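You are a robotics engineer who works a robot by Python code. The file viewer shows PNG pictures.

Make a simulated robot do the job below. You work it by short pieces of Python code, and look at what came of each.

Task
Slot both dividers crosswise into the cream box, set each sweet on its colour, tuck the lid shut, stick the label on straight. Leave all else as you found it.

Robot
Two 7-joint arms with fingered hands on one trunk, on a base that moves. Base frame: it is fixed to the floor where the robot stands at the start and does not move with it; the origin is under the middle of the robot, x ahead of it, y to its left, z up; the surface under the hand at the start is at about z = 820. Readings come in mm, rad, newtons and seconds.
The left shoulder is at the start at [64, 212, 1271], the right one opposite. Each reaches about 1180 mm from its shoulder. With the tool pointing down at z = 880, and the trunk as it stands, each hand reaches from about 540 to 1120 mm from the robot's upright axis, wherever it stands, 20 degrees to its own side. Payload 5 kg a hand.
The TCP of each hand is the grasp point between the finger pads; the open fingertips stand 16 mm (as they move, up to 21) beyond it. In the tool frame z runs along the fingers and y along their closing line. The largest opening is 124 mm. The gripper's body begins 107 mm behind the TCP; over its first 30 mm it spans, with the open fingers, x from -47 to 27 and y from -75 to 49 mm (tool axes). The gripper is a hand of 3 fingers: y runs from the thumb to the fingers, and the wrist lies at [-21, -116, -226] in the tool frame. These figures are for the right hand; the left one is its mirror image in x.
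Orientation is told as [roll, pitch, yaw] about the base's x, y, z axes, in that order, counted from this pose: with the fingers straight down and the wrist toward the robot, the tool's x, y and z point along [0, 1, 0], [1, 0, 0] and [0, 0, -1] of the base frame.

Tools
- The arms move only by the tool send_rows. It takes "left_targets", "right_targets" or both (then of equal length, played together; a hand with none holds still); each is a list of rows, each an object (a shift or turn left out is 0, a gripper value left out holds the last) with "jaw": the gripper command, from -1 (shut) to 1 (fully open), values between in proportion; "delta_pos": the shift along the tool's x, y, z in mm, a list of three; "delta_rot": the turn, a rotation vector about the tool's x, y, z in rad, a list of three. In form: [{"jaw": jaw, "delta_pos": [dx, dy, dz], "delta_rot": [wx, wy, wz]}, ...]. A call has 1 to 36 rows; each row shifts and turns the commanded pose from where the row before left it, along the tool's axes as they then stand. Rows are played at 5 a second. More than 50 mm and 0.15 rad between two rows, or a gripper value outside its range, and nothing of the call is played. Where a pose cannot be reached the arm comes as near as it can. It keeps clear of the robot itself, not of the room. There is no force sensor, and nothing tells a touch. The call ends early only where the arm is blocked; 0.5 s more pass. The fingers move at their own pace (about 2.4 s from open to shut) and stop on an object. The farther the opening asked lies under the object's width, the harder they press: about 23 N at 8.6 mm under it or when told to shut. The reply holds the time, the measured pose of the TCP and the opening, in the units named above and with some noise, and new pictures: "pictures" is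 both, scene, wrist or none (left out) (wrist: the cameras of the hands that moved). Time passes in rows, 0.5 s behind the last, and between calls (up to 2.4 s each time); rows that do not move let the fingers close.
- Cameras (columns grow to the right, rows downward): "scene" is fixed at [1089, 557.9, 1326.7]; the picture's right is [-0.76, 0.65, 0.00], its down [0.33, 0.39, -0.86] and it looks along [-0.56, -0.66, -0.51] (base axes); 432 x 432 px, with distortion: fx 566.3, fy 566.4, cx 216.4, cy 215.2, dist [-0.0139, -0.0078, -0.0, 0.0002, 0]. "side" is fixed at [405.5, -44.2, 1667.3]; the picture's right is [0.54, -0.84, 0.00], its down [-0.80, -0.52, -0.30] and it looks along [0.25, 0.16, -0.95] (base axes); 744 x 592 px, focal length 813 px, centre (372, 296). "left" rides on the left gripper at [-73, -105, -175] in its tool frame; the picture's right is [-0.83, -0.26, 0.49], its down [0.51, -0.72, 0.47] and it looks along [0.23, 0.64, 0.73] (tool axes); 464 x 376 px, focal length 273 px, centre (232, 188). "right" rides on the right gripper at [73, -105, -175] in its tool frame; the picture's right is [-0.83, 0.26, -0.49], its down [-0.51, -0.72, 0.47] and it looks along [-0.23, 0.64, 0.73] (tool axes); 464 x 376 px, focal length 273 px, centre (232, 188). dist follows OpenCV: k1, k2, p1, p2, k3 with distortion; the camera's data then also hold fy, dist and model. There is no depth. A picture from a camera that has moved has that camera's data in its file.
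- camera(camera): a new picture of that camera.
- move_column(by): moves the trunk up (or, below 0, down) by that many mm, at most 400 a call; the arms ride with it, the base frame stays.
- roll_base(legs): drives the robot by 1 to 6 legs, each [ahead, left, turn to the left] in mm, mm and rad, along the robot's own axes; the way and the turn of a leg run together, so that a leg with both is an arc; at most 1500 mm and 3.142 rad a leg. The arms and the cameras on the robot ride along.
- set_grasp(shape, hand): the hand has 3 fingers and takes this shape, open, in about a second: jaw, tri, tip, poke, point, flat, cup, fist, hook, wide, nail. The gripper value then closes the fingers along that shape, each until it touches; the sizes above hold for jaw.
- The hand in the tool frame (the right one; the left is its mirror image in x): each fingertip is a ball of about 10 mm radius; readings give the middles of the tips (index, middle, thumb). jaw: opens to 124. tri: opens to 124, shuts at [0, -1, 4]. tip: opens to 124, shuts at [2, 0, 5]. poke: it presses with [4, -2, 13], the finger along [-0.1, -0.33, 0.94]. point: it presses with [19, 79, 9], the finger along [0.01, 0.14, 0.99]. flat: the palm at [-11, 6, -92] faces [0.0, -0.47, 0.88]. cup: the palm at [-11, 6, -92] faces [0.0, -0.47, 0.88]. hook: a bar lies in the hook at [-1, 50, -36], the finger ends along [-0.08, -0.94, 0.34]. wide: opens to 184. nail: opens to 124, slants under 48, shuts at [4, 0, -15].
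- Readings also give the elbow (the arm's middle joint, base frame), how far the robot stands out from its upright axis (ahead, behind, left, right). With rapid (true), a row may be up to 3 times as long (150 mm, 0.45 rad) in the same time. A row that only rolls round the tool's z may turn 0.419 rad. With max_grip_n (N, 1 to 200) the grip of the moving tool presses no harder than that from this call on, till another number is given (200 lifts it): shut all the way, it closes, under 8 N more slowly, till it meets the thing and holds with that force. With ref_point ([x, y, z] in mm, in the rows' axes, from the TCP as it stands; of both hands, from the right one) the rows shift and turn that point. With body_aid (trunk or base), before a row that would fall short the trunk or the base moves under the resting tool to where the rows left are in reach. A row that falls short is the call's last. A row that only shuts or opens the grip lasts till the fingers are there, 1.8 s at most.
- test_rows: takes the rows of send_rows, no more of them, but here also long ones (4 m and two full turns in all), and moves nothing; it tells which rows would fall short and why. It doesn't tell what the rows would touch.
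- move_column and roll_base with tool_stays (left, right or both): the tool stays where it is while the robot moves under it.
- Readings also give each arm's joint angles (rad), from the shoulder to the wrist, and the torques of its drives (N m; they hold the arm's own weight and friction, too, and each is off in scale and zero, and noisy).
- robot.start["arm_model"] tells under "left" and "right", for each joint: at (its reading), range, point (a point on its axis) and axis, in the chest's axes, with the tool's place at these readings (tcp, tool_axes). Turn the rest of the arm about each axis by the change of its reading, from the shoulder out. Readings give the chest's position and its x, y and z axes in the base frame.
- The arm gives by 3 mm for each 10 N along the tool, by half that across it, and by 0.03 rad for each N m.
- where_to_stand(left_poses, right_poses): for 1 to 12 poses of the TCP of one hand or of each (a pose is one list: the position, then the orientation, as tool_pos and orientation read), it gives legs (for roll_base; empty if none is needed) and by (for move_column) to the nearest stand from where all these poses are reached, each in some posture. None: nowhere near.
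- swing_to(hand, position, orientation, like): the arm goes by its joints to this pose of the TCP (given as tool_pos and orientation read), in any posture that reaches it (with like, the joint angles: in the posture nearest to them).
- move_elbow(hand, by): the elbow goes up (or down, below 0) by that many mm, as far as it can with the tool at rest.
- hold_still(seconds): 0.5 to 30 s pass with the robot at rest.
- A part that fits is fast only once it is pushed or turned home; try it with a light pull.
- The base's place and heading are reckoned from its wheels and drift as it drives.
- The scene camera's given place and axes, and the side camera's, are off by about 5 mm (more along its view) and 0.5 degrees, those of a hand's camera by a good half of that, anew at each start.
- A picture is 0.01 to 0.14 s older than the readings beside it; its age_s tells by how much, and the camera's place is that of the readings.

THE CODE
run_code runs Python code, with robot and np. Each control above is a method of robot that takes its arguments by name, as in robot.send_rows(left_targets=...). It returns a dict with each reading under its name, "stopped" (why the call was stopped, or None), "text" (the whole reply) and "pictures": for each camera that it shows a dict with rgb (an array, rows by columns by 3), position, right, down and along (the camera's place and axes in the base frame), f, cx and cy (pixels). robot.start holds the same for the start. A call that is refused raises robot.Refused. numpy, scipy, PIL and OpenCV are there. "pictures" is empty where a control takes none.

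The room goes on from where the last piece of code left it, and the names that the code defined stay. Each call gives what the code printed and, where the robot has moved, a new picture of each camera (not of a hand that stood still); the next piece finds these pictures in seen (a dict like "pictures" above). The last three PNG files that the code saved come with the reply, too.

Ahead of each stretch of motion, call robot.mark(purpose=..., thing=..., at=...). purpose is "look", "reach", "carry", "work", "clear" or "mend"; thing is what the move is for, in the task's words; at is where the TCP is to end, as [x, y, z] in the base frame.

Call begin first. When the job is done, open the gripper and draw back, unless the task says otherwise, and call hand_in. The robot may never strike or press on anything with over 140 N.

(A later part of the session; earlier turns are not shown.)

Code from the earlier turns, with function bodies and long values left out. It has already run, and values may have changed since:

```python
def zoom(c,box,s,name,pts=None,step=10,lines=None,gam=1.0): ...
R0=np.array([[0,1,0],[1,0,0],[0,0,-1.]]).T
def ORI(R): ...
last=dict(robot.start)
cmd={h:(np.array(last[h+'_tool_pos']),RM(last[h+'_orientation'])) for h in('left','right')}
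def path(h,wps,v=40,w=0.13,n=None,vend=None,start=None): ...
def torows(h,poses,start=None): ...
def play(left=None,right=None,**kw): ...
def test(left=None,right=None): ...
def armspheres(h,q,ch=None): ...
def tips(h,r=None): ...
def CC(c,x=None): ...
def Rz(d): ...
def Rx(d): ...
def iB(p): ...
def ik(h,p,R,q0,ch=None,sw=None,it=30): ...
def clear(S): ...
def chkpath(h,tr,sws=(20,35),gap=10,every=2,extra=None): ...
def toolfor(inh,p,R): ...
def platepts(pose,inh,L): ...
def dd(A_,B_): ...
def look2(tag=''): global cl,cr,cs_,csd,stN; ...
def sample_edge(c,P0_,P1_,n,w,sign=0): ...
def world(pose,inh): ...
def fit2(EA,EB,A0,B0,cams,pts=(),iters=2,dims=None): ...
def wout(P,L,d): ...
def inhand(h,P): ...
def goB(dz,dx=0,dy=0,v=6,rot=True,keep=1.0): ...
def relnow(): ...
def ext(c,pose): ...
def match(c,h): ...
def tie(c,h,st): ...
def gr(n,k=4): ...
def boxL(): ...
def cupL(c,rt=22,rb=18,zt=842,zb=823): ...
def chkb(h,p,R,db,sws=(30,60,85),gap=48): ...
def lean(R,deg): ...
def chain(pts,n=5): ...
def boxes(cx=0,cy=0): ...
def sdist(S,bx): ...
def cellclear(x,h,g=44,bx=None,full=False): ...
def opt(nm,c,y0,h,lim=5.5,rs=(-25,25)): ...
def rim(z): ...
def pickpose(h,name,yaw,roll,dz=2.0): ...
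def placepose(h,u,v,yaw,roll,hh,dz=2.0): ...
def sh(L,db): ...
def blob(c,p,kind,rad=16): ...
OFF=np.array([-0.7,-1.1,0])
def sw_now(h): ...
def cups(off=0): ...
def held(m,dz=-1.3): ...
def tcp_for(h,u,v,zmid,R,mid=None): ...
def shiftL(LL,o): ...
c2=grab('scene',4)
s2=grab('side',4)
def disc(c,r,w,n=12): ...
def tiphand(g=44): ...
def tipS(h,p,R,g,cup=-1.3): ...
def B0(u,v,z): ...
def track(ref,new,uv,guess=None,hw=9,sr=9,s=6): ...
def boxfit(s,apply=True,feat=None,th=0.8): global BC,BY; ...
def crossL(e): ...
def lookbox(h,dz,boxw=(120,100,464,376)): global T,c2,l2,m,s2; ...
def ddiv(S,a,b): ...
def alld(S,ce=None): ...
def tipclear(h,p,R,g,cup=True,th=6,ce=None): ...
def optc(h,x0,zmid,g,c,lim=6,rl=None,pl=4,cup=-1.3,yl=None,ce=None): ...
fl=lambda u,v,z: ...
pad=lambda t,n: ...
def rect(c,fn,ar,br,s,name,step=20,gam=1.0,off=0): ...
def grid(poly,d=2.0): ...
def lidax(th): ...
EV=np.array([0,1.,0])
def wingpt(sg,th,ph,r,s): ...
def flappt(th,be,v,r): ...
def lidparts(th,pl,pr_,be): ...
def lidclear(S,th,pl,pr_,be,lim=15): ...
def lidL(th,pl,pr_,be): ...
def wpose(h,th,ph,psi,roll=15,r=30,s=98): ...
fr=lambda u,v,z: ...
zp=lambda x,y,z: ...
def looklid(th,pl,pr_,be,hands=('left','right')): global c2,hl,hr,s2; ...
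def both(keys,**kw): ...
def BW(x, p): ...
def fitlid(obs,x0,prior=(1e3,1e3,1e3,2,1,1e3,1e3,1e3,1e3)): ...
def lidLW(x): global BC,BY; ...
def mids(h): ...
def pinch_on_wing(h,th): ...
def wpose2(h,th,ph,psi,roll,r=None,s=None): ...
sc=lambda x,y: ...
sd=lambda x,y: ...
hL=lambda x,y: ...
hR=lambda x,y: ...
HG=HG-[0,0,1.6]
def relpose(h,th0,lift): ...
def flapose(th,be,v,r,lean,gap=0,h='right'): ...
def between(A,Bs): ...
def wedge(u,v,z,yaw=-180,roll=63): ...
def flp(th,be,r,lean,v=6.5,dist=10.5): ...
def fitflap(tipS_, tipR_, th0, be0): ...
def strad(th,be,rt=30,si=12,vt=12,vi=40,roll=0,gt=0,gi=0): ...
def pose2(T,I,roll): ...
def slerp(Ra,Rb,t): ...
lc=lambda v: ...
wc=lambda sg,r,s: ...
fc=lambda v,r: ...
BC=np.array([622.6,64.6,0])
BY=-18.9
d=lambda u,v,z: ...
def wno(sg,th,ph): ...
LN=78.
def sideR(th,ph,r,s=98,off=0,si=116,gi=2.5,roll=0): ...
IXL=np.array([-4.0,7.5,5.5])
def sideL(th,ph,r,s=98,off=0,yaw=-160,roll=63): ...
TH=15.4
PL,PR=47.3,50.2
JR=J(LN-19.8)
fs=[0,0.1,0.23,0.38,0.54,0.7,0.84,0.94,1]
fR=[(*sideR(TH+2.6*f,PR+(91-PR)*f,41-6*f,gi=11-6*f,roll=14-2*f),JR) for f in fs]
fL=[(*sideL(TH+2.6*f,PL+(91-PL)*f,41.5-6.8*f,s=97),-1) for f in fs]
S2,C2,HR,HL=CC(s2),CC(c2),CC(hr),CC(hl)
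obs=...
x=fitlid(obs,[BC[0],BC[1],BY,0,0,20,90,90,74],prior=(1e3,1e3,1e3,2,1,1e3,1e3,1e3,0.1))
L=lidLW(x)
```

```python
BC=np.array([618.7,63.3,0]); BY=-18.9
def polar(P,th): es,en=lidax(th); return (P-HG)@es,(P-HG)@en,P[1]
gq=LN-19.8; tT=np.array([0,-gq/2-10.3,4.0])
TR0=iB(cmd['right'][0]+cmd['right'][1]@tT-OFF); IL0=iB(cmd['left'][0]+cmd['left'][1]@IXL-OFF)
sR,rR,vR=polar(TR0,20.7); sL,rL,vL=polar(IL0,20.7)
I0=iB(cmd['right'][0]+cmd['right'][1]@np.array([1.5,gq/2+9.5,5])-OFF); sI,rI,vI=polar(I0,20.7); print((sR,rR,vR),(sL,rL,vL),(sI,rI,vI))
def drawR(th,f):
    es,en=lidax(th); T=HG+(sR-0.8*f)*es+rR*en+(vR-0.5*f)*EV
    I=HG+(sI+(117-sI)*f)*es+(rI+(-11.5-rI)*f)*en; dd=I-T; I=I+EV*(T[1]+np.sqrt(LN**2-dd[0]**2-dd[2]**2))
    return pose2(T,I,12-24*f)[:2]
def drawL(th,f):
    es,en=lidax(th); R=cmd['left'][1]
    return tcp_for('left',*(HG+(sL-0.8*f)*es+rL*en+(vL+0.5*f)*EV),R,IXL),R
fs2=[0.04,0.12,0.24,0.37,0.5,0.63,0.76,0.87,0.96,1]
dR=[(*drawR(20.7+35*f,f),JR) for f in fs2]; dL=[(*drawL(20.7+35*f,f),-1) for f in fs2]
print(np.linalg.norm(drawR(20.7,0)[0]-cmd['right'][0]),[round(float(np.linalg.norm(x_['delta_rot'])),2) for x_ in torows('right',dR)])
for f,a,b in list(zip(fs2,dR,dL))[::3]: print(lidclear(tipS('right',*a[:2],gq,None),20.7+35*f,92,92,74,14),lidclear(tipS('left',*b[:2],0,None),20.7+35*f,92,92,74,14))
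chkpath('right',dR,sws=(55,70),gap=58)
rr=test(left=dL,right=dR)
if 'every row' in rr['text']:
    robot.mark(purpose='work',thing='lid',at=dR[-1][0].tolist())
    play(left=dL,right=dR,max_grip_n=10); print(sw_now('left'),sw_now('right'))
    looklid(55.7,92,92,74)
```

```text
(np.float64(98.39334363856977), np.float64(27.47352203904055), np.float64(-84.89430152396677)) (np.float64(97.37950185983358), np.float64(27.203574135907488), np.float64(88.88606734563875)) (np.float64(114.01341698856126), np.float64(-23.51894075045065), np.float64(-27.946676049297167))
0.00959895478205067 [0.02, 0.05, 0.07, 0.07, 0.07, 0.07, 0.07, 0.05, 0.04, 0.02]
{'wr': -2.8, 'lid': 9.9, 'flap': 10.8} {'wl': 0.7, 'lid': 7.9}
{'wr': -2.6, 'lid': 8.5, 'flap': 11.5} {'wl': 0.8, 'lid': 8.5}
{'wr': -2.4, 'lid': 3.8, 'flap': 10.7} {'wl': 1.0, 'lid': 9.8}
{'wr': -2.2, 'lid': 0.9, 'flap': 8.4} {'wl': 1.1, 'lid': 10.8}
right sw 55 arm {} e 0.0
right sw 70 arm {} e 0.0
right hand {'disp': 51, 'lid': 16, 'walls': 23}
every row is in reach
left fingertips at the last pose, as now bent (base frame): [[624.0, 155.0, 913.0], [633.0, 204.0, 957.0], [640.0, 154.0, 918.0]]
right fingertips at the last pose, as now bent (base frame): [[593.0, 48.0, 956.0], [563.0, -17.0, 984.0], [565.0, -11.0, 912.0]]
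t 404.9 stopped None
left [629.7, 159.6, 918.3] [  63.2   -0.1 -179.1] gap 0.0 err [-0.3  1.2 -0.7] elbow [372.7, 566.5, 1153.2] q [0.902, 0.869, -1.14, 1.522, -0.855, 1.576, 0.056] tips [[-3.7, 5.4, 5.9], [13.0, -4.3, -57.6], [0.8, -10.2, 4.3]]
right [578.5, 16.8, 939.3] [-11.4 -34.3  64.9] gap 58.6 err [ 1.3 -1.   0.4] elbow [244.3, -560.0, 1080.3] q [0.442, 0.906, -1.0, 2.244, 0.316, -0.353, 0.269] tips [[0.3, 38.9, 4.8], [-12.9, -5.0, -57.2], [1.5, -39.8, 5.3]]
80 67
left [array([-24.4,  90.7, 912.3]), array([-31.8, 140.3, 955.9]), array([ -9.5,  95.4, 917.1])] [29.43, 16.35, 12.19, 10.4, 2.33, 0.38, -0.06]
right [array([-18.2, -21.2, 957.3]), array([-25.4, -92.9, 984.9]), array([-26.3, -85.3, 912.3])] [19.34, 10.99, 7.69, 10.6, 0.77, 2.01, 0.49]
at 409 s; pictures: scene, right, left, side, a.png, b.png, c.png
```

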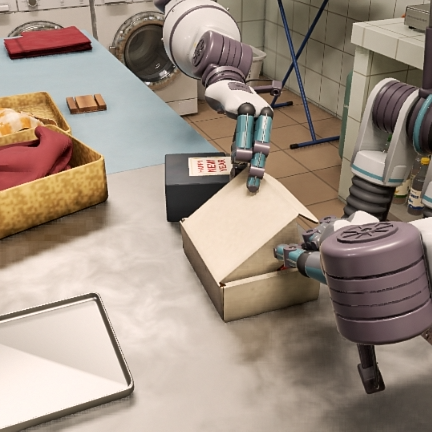

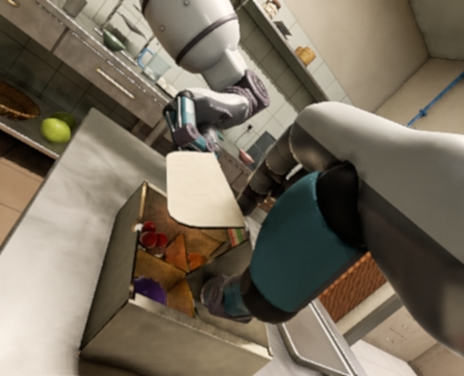

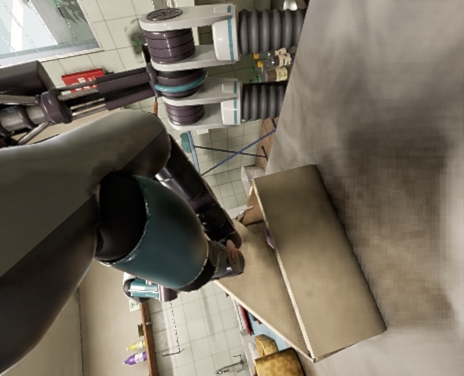

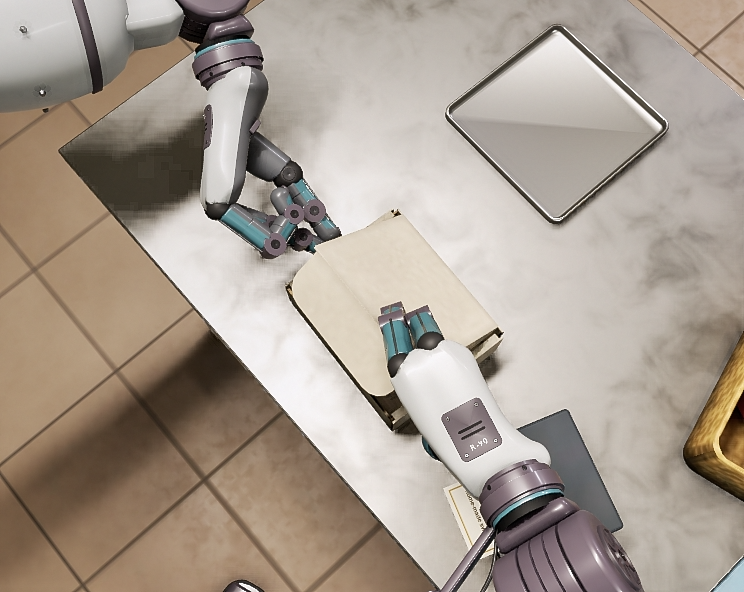

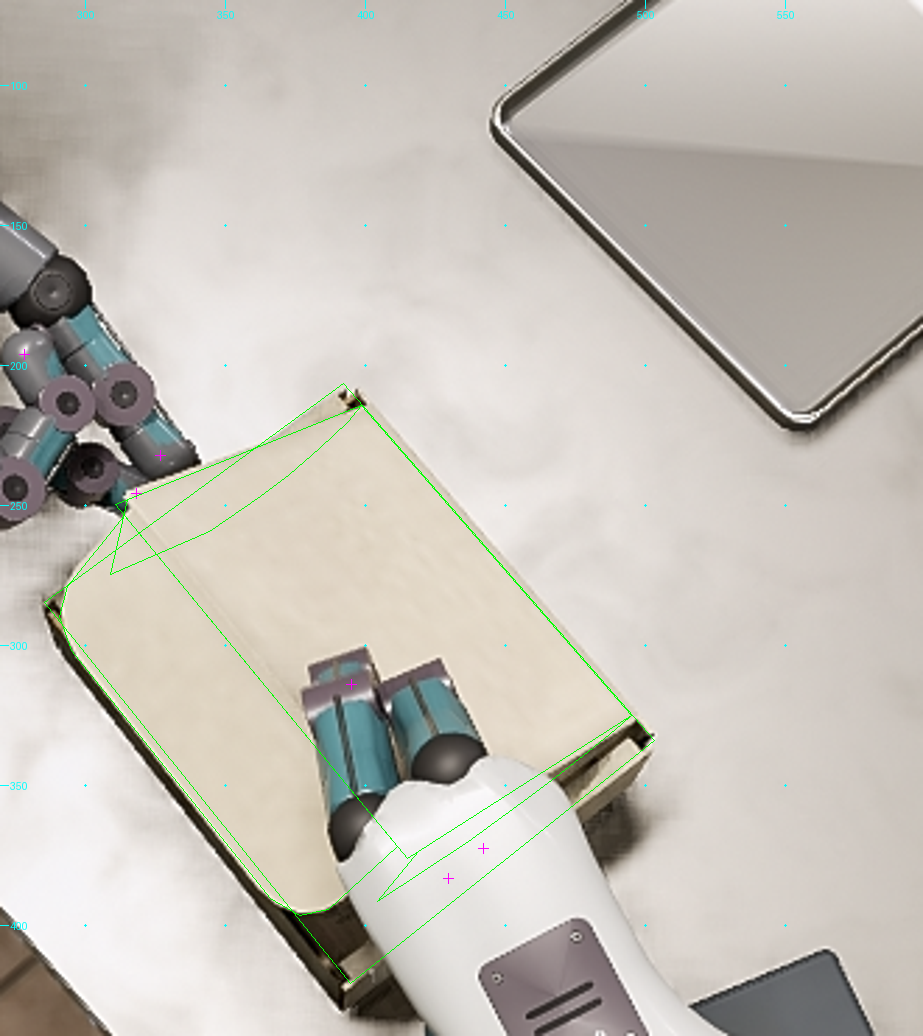

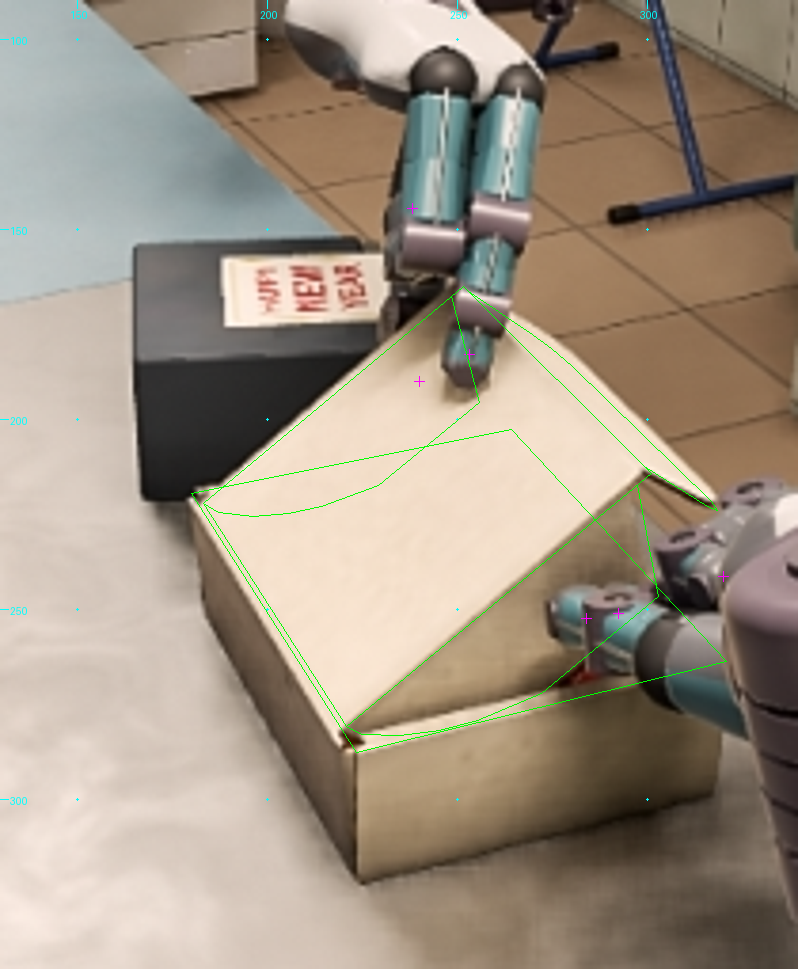

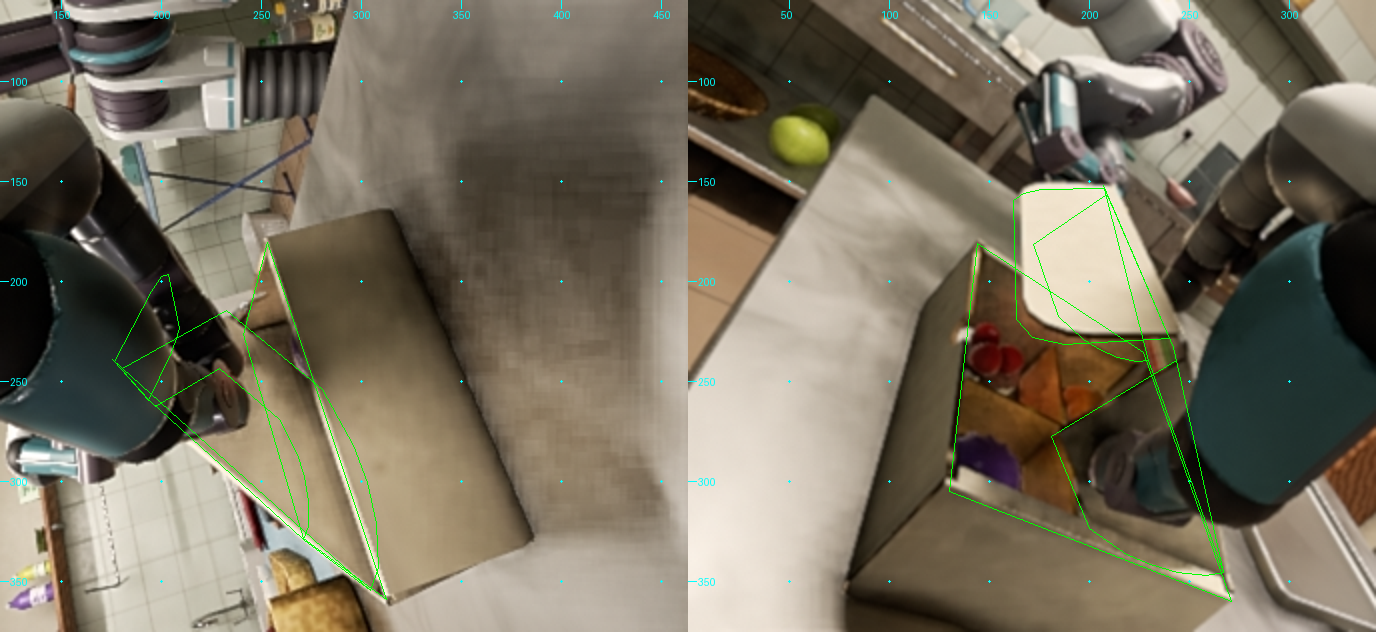

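```python
S2,C2,HR,HL=CC(s2),CC(c2),CC(hr),CC(hl); HR['name']='right'; HL['name']='left'
obs=[(S2,lc(77),*sd(124,497)),(C2,lc(77),*sc(645,468)),(C2,lc(-77),*sc(457,284)),(HR,lc(77),*hR(1115,186)),(HR,lc(-77),*hR(1180,336)),(HR,wc(-1,48,110),*hR(1056,434)),
(HL,(-70.3,89,879),*hL(268,238)),(HL,(-70.3,89,820),*hL(392,210)),(HL,(70.3,89,879),*hL(389,603)),(HL,(70.3,89,820),*hL(533,540)),(HR,(-70.3,89,879),*hR(978,243)),(HR,(-70.3,-89,879),*hR(946,487)),(HR,(-70.3,-89,820),*hR(847,592)),(HR,(70.3,-89,879),*hR(1232,598)),
(S2,(-70.3,89,879),*sd(44,602)),(S2,(70.3,-89,879),*sd(653,741)),(C2,(70.3,89,879),*sc(355,753)),(C2,(70.3,89,820),*sc(361,882)),(C2,(70.3,-89,879),*sc(189,498))]
x=fitlid(obs,[BC[0],BC[1],BY,0,0,55,92,92,74],prior=(1e3,1e3,1e3,.5,.5,1e3,1,1e3,0.1))
boxfit(s2,apply=False)
for h in('right','left'): print(h,[np.round(polar(iB(t-OFF),x[5]),1) for t in tips(h)])
```

```text
cx,cy,yaw,tilt,dz,th,phl,phr,be [618.7  64.3 -19.3  -0.    0.2  54.2  92.   88.4  74. ] res [-2.1 -0.7  0.7  0.3  1.3 -0.7 -2.8 -1.1  0.7  2.3  0.6 -0.1 -0.2  1.9
  0.2  0.1 -0.9 -1.2  2.2  4.2 -0.  -0.3  0.9 -0.2 -3.4  2.3 -1.   1.1
 -0.4 -1.  -0.5 -0.1  0.3 -0.  -1.3  1.5  1.4 -1.3]
(-70, 88, 879) 0.68 [1.6 7.2 0. ]
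(-70, -88, 879) 0.76 [-1.6 -0.7 -0. ]
(69, 88, 879) 0.64 [-1.9 12.9 -0. ]
(69, -88, 879) 0.45 [-3.  -1.8 -0. ]
(-69, 0, 874) 0.58 [-2.6 11.5 -0. ]
Traceback (most recent call last):
  File "code167", line 6, in <module>
    boxfit(s2,apply=False)
    ~~~~~~^^^^^^^^^^^^^^^^
  File "code96", line 20, in boxfit
    sol=least_squares(lambda x:((Rz(x[2])[:2,:2]@A.T).T+x[:2]-Bq).ravel(),[BC[0],BC[1],BY]); print('box',sol.x,'res',np.abs(sol.fun).max())
  File "code96", line 20, in <lambda>
    sol=least_squares(lambda x:((Rz(x[2])[:2,:2]@A.T).T+x[:2]-Bq).ravel(),[BC[0],BC[1],BY]); print('box',sol.x,'res',np.abs(sol.fun).max())
                                 ~~~~~~~~~~~~~~~^~~~
ValueError: matmul: Input operand 1 has a mismatch in its core dimension 0, with gufunc signature (n?,k),(k,m?)->(n?,m?) (size 0 is different from 2)
at 409 s; pictures: none, as the robot has not moved
```

```python
BC=np.array([618.5,64.0,0]); BY=-19.3
for h in('right','left'): print(h,[np.round(polar(iB(t-OFF),54.2),1) for t in tips(h)])
def LP(th,s,dep,v): es,en=lidax(th); return HG+s*es+dep*en+v*EV
def hold2(th,T,si,di,roll):
    I=LP(th,si,di,0); dd=I-T; I=I+EV*(T[1]+np.sqrt(LN**2-dd[0]**2-dd[2]**2)); return (*pose2(T,I,roll)[:2],JR),I
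Tc=iB(cmd['right'][0]+cmd['right'][1]@tT-OFF); Ic=iB(cmd['right'][0]+cmd['right'][1]@np.array([1.5,gq/2+9.5,5])-OFF)
print(polar(Tc,54.2),polar(Ic,54.2))
th=55
Tf=lambda th,be,v,r,off=0: flappt(th,be,v,r)-lidax(th+be)[1]*(11+off)
keys=[(LP(th,99,27,-91),116.5,-12),(LP(th,108,22,-95),116,-12),(LP(th,126,16,-96),116,-11),(LP(th,146,12,-90),115,-9),(LP(th,158,14,-75),114,-7),(LP(th,162,19,-55),113,-6),(LP(th,162,24,-34),112,-6),(Tf(th,74,-17,33,5),112,-6)]
wps=[]
for T,si,ro in keys:
    w,I=hold2(th,T,si,-10.3,ro); wps.append(w); q,e=ik('right',w[0],w[1],last['right_joint angles'],None,65,100)
    print(np.round(I),np.round(np.rad2deg(ORI(w[1]))),round(e),np.round(q[3:],2),lidclear(tipS('right',w[0],w[1],gq,None),th,88,88,74,12))
pvR=path('right',wps,v=14,w=0.11); print(len(pvR))
print([ (round(polar(iB(p+R@np.array([1.5,gq/2+9.5,5])-OFF),th)[1],1)) for p,R,j in pvR])
print([min(lidclear(tipS('right',p,R,gq,None)[15:50],th,88,88,74,99).values()) for p,R,j in pvR])
for th_,be_,r_,si in((55,102,29,106),(72,102,29,106)):
    w,I=hold2(th_,Tf(th_,be_,-17,r_),si,-10,-6); q,e=ik('right',w[0],w[1],last['right_joint angles'],None,65,100)
    print(np.round(I),np.round(np.rad2deg(ORI(w[1]))),round(e),np.round(q[3:],2),lidclear(tipS('right',w[0],w[1],gq,None),th_,88,88,be_,12),clear(armspheres('right',q)),between(tipS('right',w[0],w[1],gq,None),tipS('left',*wedge(-10,91.5,890),0,None)))
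```

```text
right [array([115.2, -11. , -21.9]), array([136.7, -29.5, -93.6]), array([ 95.1,  29.9, -86.1])]
left [array([94.5, 29.5, 90. ]), array([126.2,  -1.3, 139.5]), array([85.2, 17. , 94.8])]
(np.float64(96.01593006465811), np.float64(29.42394052183076), np.float64(-86.17390219895186)) (np.float64(116.80826314023061), np.float64(-8.77404060215541), np.float64(-21.39857415403913))
[-20. -25. 956.] [-11. -32.  64.] 0 [ 2.3  0.3 -0.4  0.2] {'wr': 1.4, 'lid': -0.3, 'flap': 7.8}
[-20. -24. 956.] [-12. -24.  60.] 0 [ 2.3  0.3 -0.7  0.4] {'wr': 5.7, 'lid': -0.3, 'flap': 8.2}
[-20. -23. 956.] [-11. -13.  52.] 0 [ 2.4  0.3 -1.1  0.5] {'wr': 7.6, 'lid': -0.3, 'flap': 8.6}
[-19. -22. 955.] [-9. -1. 40.] 0 [ 2.4  0.4 -1.4  0.8] {'lid': -0.4, 'flap': 9.1}
[-18. -15. 955.] [-7.  3. 30.] 0 [ 2.3  0.4 -1.6  0.9] {'lid': -0.3, 'flap': 8.6}
[-17.  -2. 954.] [-6.  2. 23.] 0 [ 2.3  0.4 -1.6  1.1] {'lid': -0.4, 'flap': 10.7}
[-17.  15. 954.] [-6. -0. 19.] 0 [ 2.3  0.3 -1.7  1.2] {'lid': -0.3, 'flap': 9.3}
[-17.  34. 954.] [-6. -4. 21.] 0 [ 2.3  0.2 -1.6  1.2] {'lid': -0.2, 'flap': 4.0}
15
[np.float64(-10.3), np.float64(-10.2), np.float64(-10.3), np.float64(-10.3), np.float64(-10.3), np.float64(-10.3), np.float64(-10.2), np.float64(-10.3), np.float64(-10.4), np.float64(-10.3), np.float64(-10.4), np.float64(-10.3), np.float64(-10.3), np.float64(-10.3), np.float64(-10.3)]
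[1.2, 3.9, 6.2, 7.2, 7.4, 8.8, 10.5, 9.1, 8.0, 8.6, 10.4, 10.7, 8.8, 5.9, 4.0]
[-12.  42. 950.] [ -6. -12.  30.] 0 [ 2.3  0.1 -1.4  1.1] {'lid': -0.5, 'flap': -0.8} {'table': 205, 'disp': 137, 'lid': 169, 'walls': 195, 'basket': 187, 'basket2': 205} 58
[-28.  42. 923.] [ -6. -23.  33.] 0 [ 2.3 -0.2 -1.2  1.2] {'lid': -0.5, 'flap': -0.7, 'walls': 4.5} {'table': 160, 'disp': 104, 'lid': 189, 'walls': 151, 'basket': 194, 'basket2': 204} 42
at 409 s; pictures: none, as the robot has not moved
```

```python
IXL=np.array([-3.7,5.6,5.9])
def wL(u,v,z,yaw): R=Rz(BY)@Rz(yaw)@Rx(63)@R0; return tcp_for('left',u,v,z,R,IXL),R,-1
pvL=path('left',[(*wL(-22,93.5,909,-162),4),(*wL(-17,93,895,-173),8),(*wL(-15,91.5,888,-176),5),(*wL(-15,91,881,-176),4)])
pv=[pvR[0]]+pvR
print(len(pvL),len(pv))
rr=test(left=pvL+[pvL[-1]]*(len(pv)-len(pvL)),right=pv)
if 'every row' in rr['text']:
    robot.mark(purpose='reach',thing='tuck flap',at=pv[-1][0].tolist())
    play(left=pvL,right=pv,max_grip_n=10); print(sw_now('left'),sw_now('right'))
    looklid(55,88,88,74)
```

```text
9 16
every row is in reach
left fingertips at the last pose, as now bent (base frame): [[633.0, 154.0, 881.0], [655.0, 198.0, 925.0], [648.0, 149.0, 886.0]]
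right fingertips at the last pose, as now bent (base frame): [[615.0, 99.0, 953.0], [571.0, 75.0, 1013.0], [540.0, 72.0, 948.0]]
t 415.7 stopped None
left [639.3, 157.2, 894.0] [ 63.7  -0.2 164.6] gap 0.0 err [-0.8  1.5  7. ] elbow [426.9, 504.4, 1137.4] q [0.986, 0.709, -1.208, 1.299, -0.941, 1.852, -0.106] tips [[-3.1, 7.7, 5.9], [13.0, -4.3, -57.6], [0.8, -10.2, 4.3]]
right [576.8, 84.4, 955.5] [-5.8 -4.2 20.6] gap 58.5 err [-0.6 -1.5 -0.4] elbow [356.7, -352.4, 987.1] q [0.616, 0.38, -1.073, 2.264, 0.056, -1.689, 0.791] tips [[0.3, 38.9, 4.8], [-12.9, -5.0, -57.2], [0.2, -39.8, 4.0]]
78 40
left [array([-18.3,  91.7, 888.6]), array([ -9.6, 142.2, 931.2]), array([ -0.4,  92.6, 892.8])] [24.74, 14.67, 5.17, 5.56, -1.89, -0.35, 0.47]
right [array([-15.6,  31.7, 953.6]), array([ -48.4,   -4.6, 1013.2]), array([-75.9, -18.7, 948.6])] [23.95, -2.79, 6.14, 9.56, -0.11, 1.21, 0.36]
at 420 s; pictures: scene, right, left, side, a.png, b.png, c.png
```

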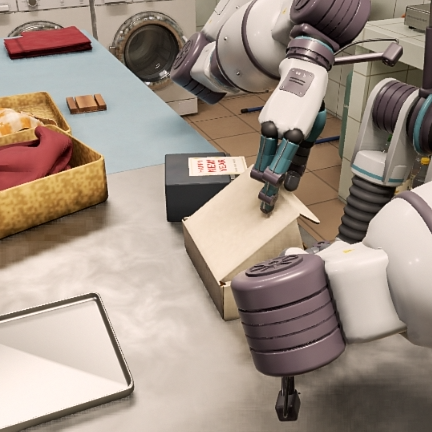

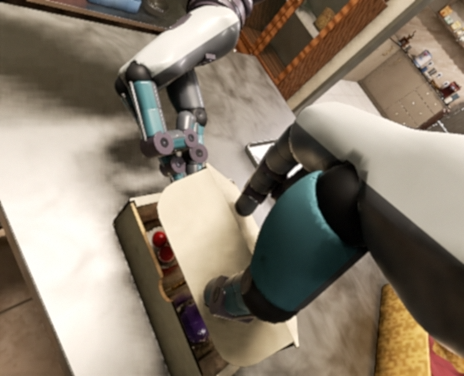

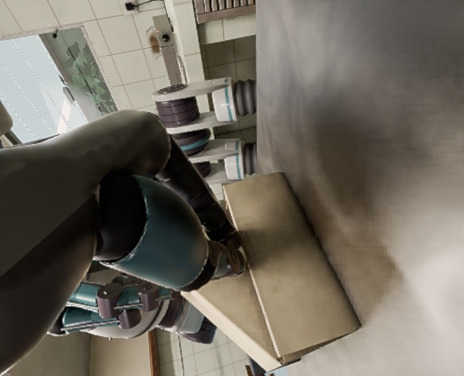

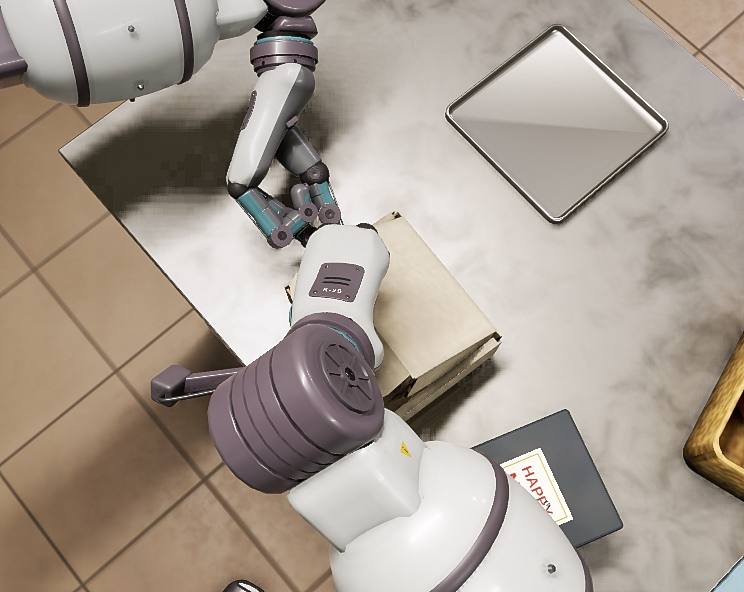

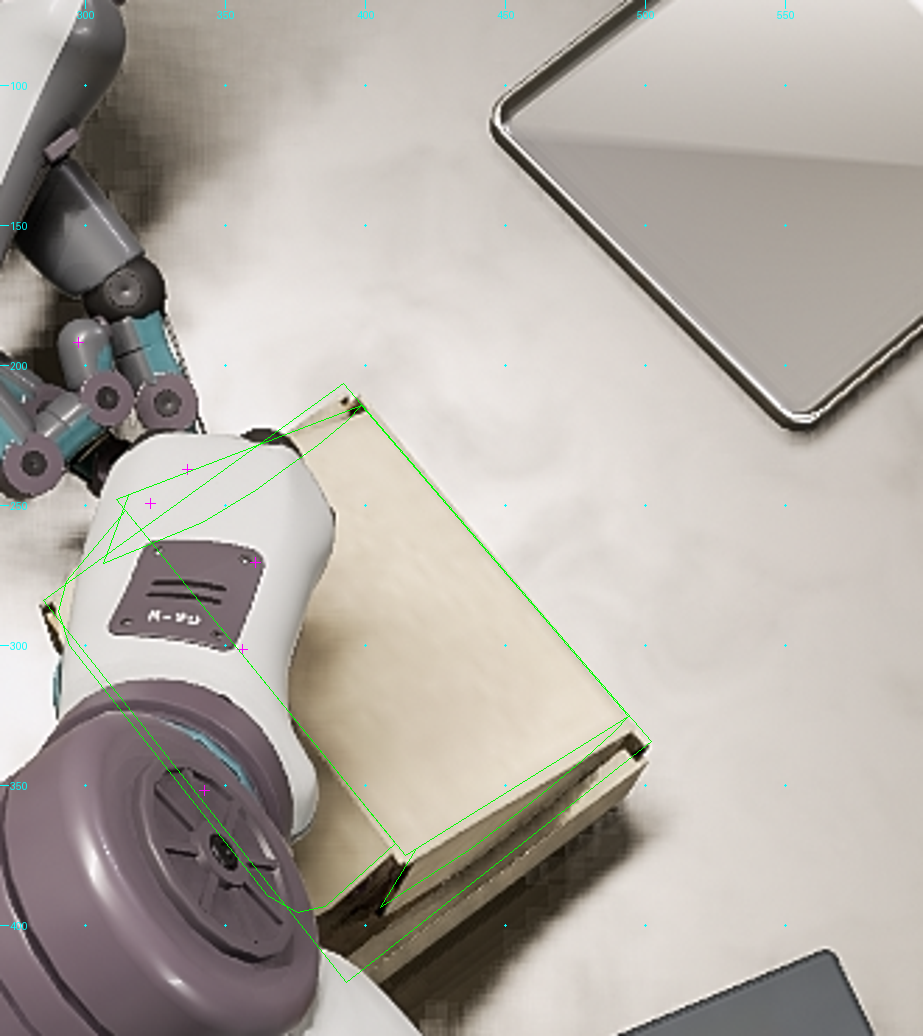

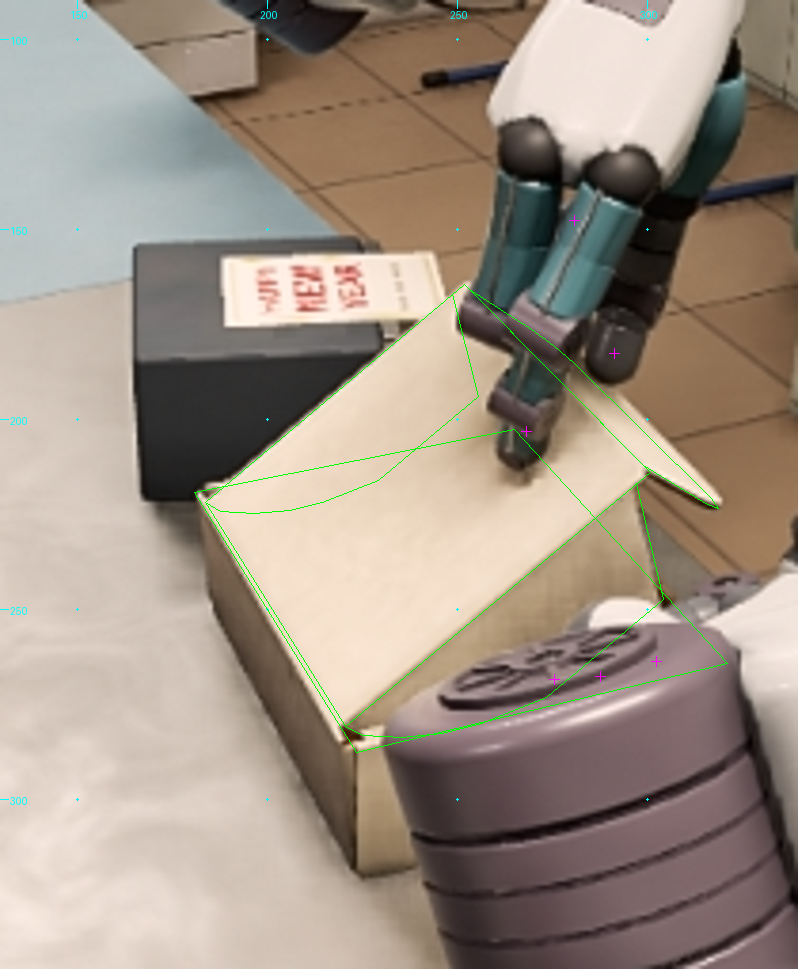

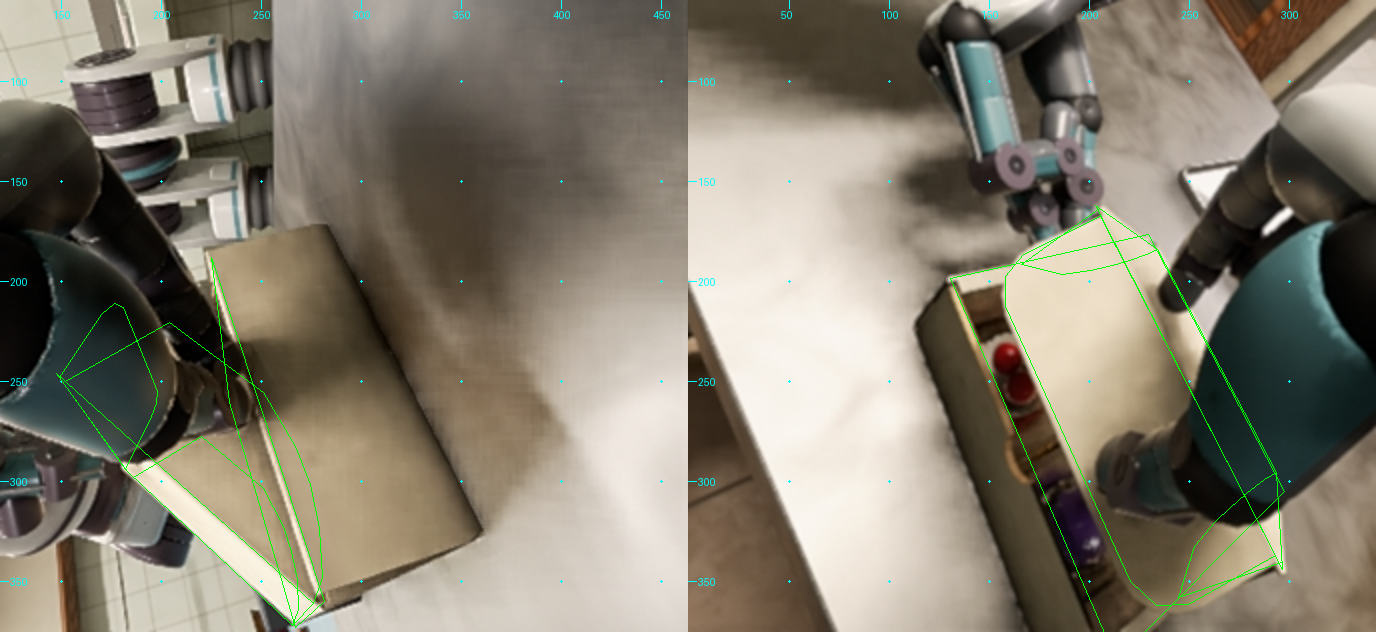

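```python
BC=BC+Rz(BY)@np.array([-0.3,-1.3,0]); BY=-19.2
def tk(th,be,r,si,off=0,ro=-6): return hold2(th,Tf(th,be,-16,r,off),si,-10.3,ro)[0]
ks=[(55,74,33,112,2),(55.3,77,32.6,111.5,0),(56,83,32,110,0),(57.2,90,31,108.5,0),(59,96,30.2,107,0),(61,101,29.5,106,0),(63,103.5,29,105.5,0),(64,104.5,29,105,0)]
tR=[tk(*k) for k in ks]
chkpath('right',tR+[tk(72,103,28.5,105)],sws=(35,45),gap=58)
rr=test(right=tR)
if 'every row' in rr['text']:
    robot.mark(purpose='work',thing='tuck flap',at=tk(72,103,28.5,105)[0].tolist())
    play(right=tR,max_grip_n=10); print(sw_now('right'))
    looklid(64,88,88,103)
```

```text
right sw 35 arm {} e 0.0
right sw 45 arm {} e 0.0
right hand {'walls': 19}
every row is in reach
right fingertips at the last pose, as now bent (base frame): [[613.0, 107.0, 936.0], [564.0, 69.0, 982.0], [548.0, 68.0, 912.0]]
t 424.3 stopped None
right [578.7, 87.9, 930.4] [ -5.9 -18.   31.2] gap 59.0 err [-0.8  0.1  1.3] elbow [315.8, -415.7, 990.4] q [0.545, 0.534, -1.147, 2.286, -0.11, -1.279, 0.785] tips [[0.3, 38.9, 4.8], [-12.9, -5.0, -57.2], [0.0, -40.9, 4.0]]
45
left [array([-17.9,  92.9, 888.6]), array([ -9.1, 143.3, 931.2]), array([ -0. ,  93.8, 892.8])] [24.9, 14.37, 5.44, 5.81, -1.68, -0.28, 0.49]
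right [array([-20.2,  41.6, 937.9]), array([-54. ,  -9.9, 984.2]), array([-68.5, -17.2, 913.9])] [21.42, 1.19, 6.81, 9.52, -0.43, 1.46, 0.35]
at 429 s; pictures: scene, right, side, a.png, b.png, c.png
```

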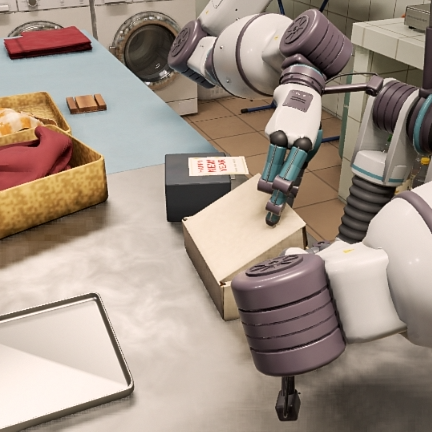

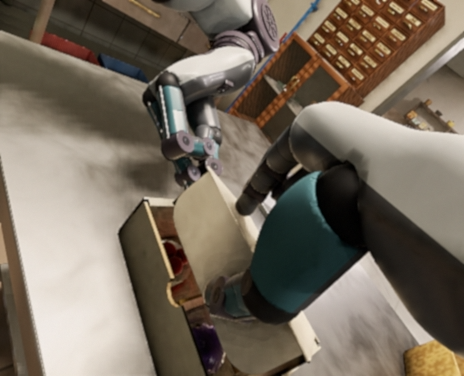

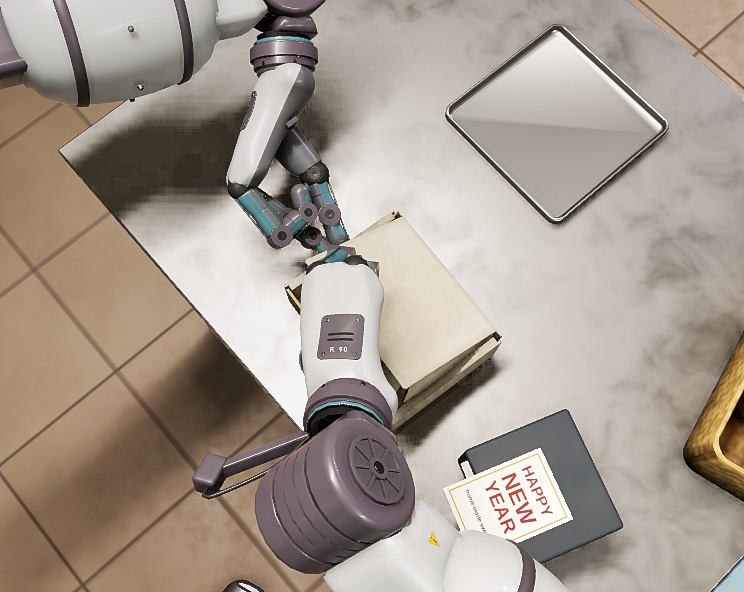

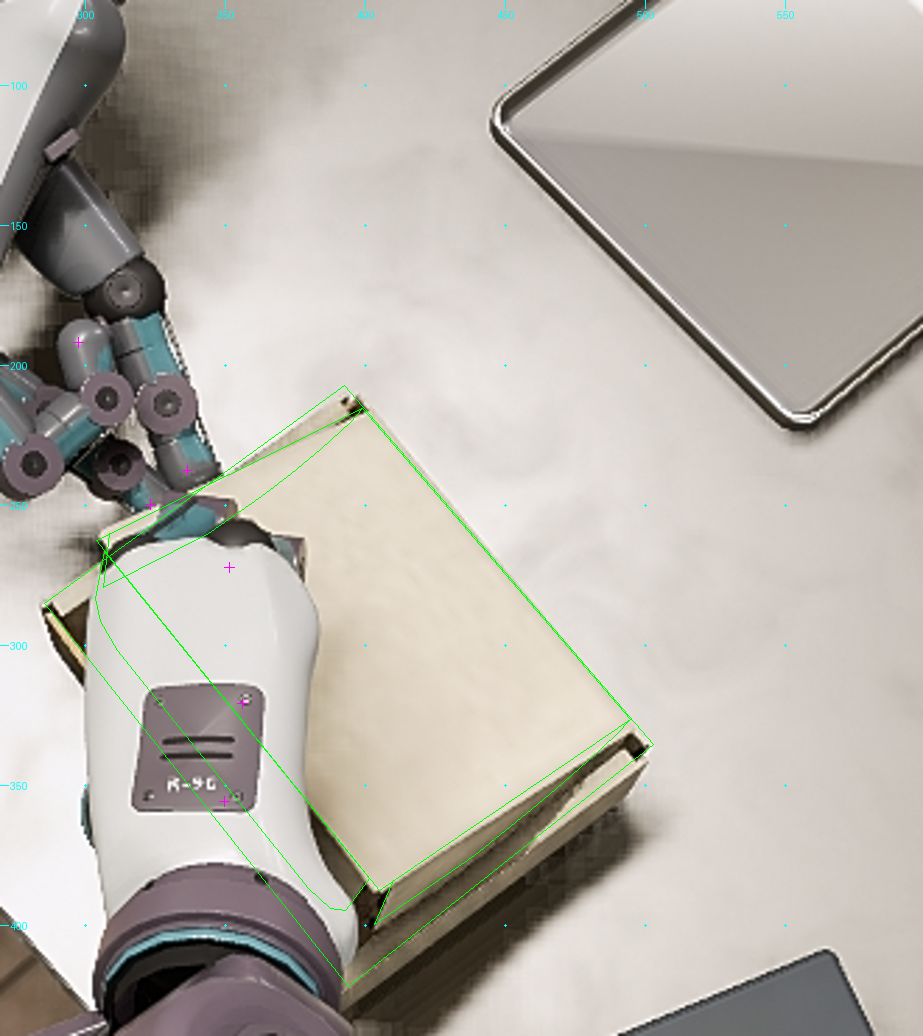

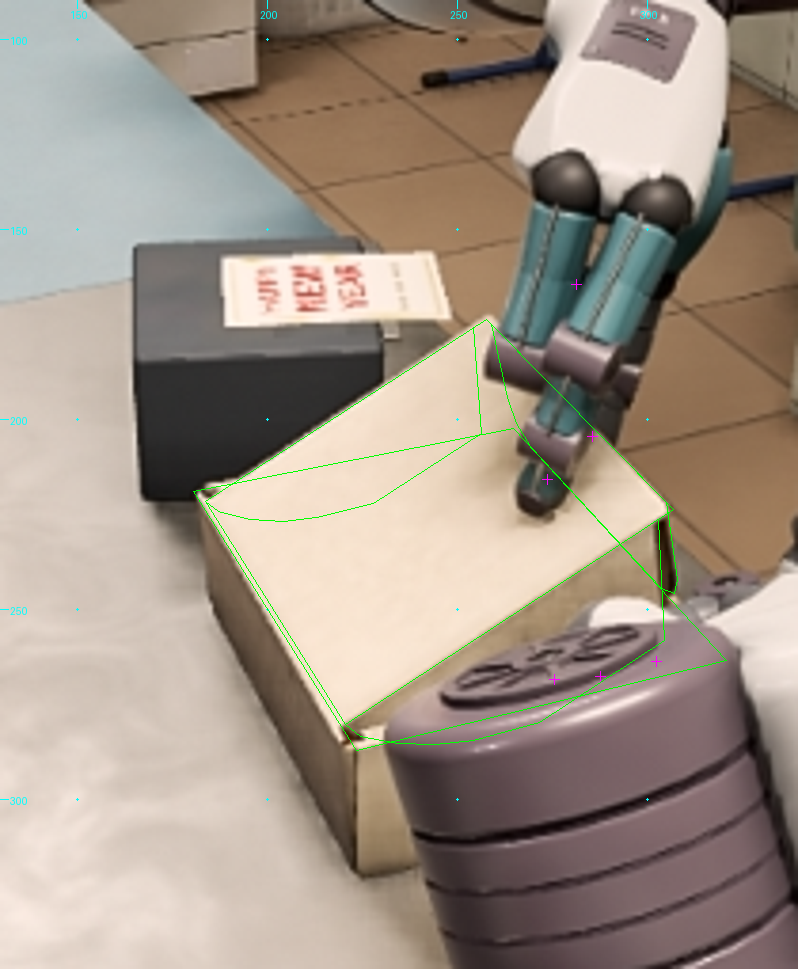

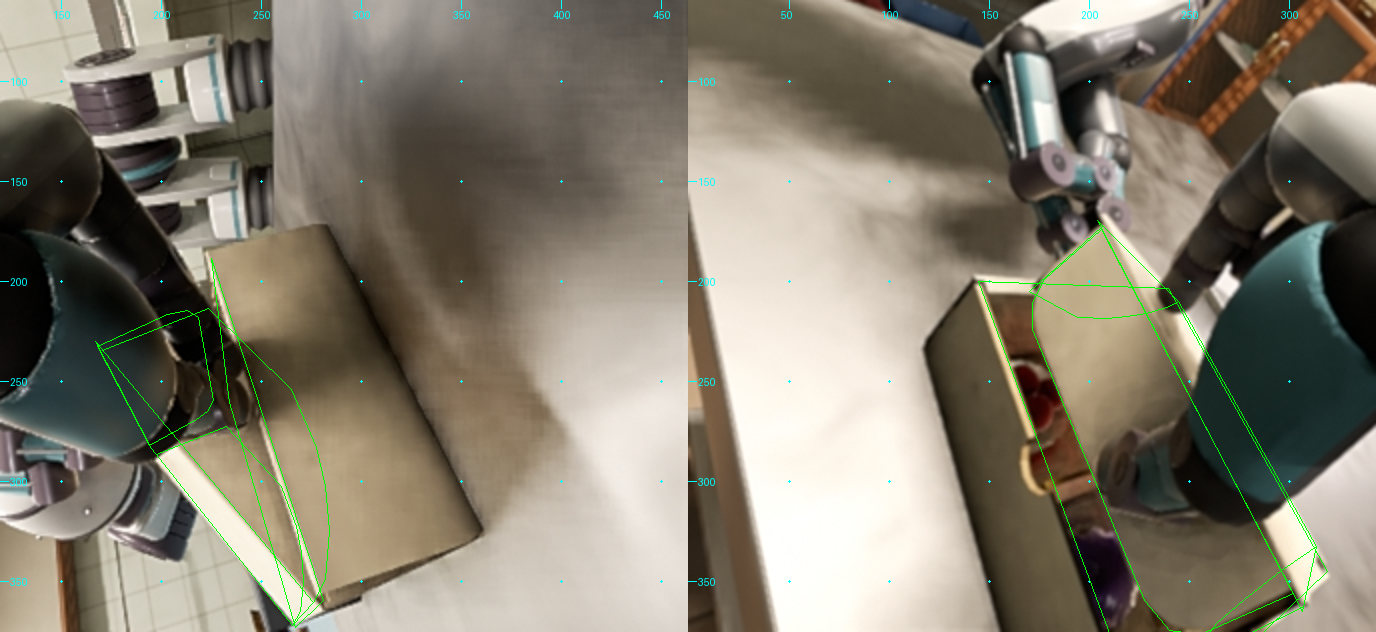

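```python
ks=[(65.5,105,28.8,105),(68,105,28.6,105),(70.5,105,28.3,105),(72.3,104.5,28,105),(73,104,28,105)]
tR=[tk(*k) for k in ks]
play(right=tR,max_grip_n=10); print(sw_now('right'))
looklid(72.5,88,88,103)
```

```text
t 432.1 stopped None
right [573.5, 88.1, 911.1] [ -5.5 -22.7  33.9] gap 58.7 err [-0.5 -1.5 -0.3] elbow [288.3, -439.1, 993.9] q [0.49, 0.578, -1.161, 2.267, -0.202, -1.121, 0.813] tips [[0.3, 38.9, 4.8], [-12.9, -5.0, -57.2], [0.6, -39.6, 4.0]]
46
left [array([-17.9,  92.9, 888.6]), array([ -9.1, 143.3, 931.2]), array([ -0. ,  93.8, 892.8])] [24.81, 14.66, 5.48, 5.69, -1.66, -0.24, 0.48]
right [array([-27. ,  40.6, 921.7]), array([-60.2, -15.5, 962.8]), array([-71. , -17.3, 892.1])] [20.62, 1.81, 6.25, 10.46, -0.22, 1.41, 0.35]
at 436 s; pictures: scene, right, side, a.png, b.png, c.png
```

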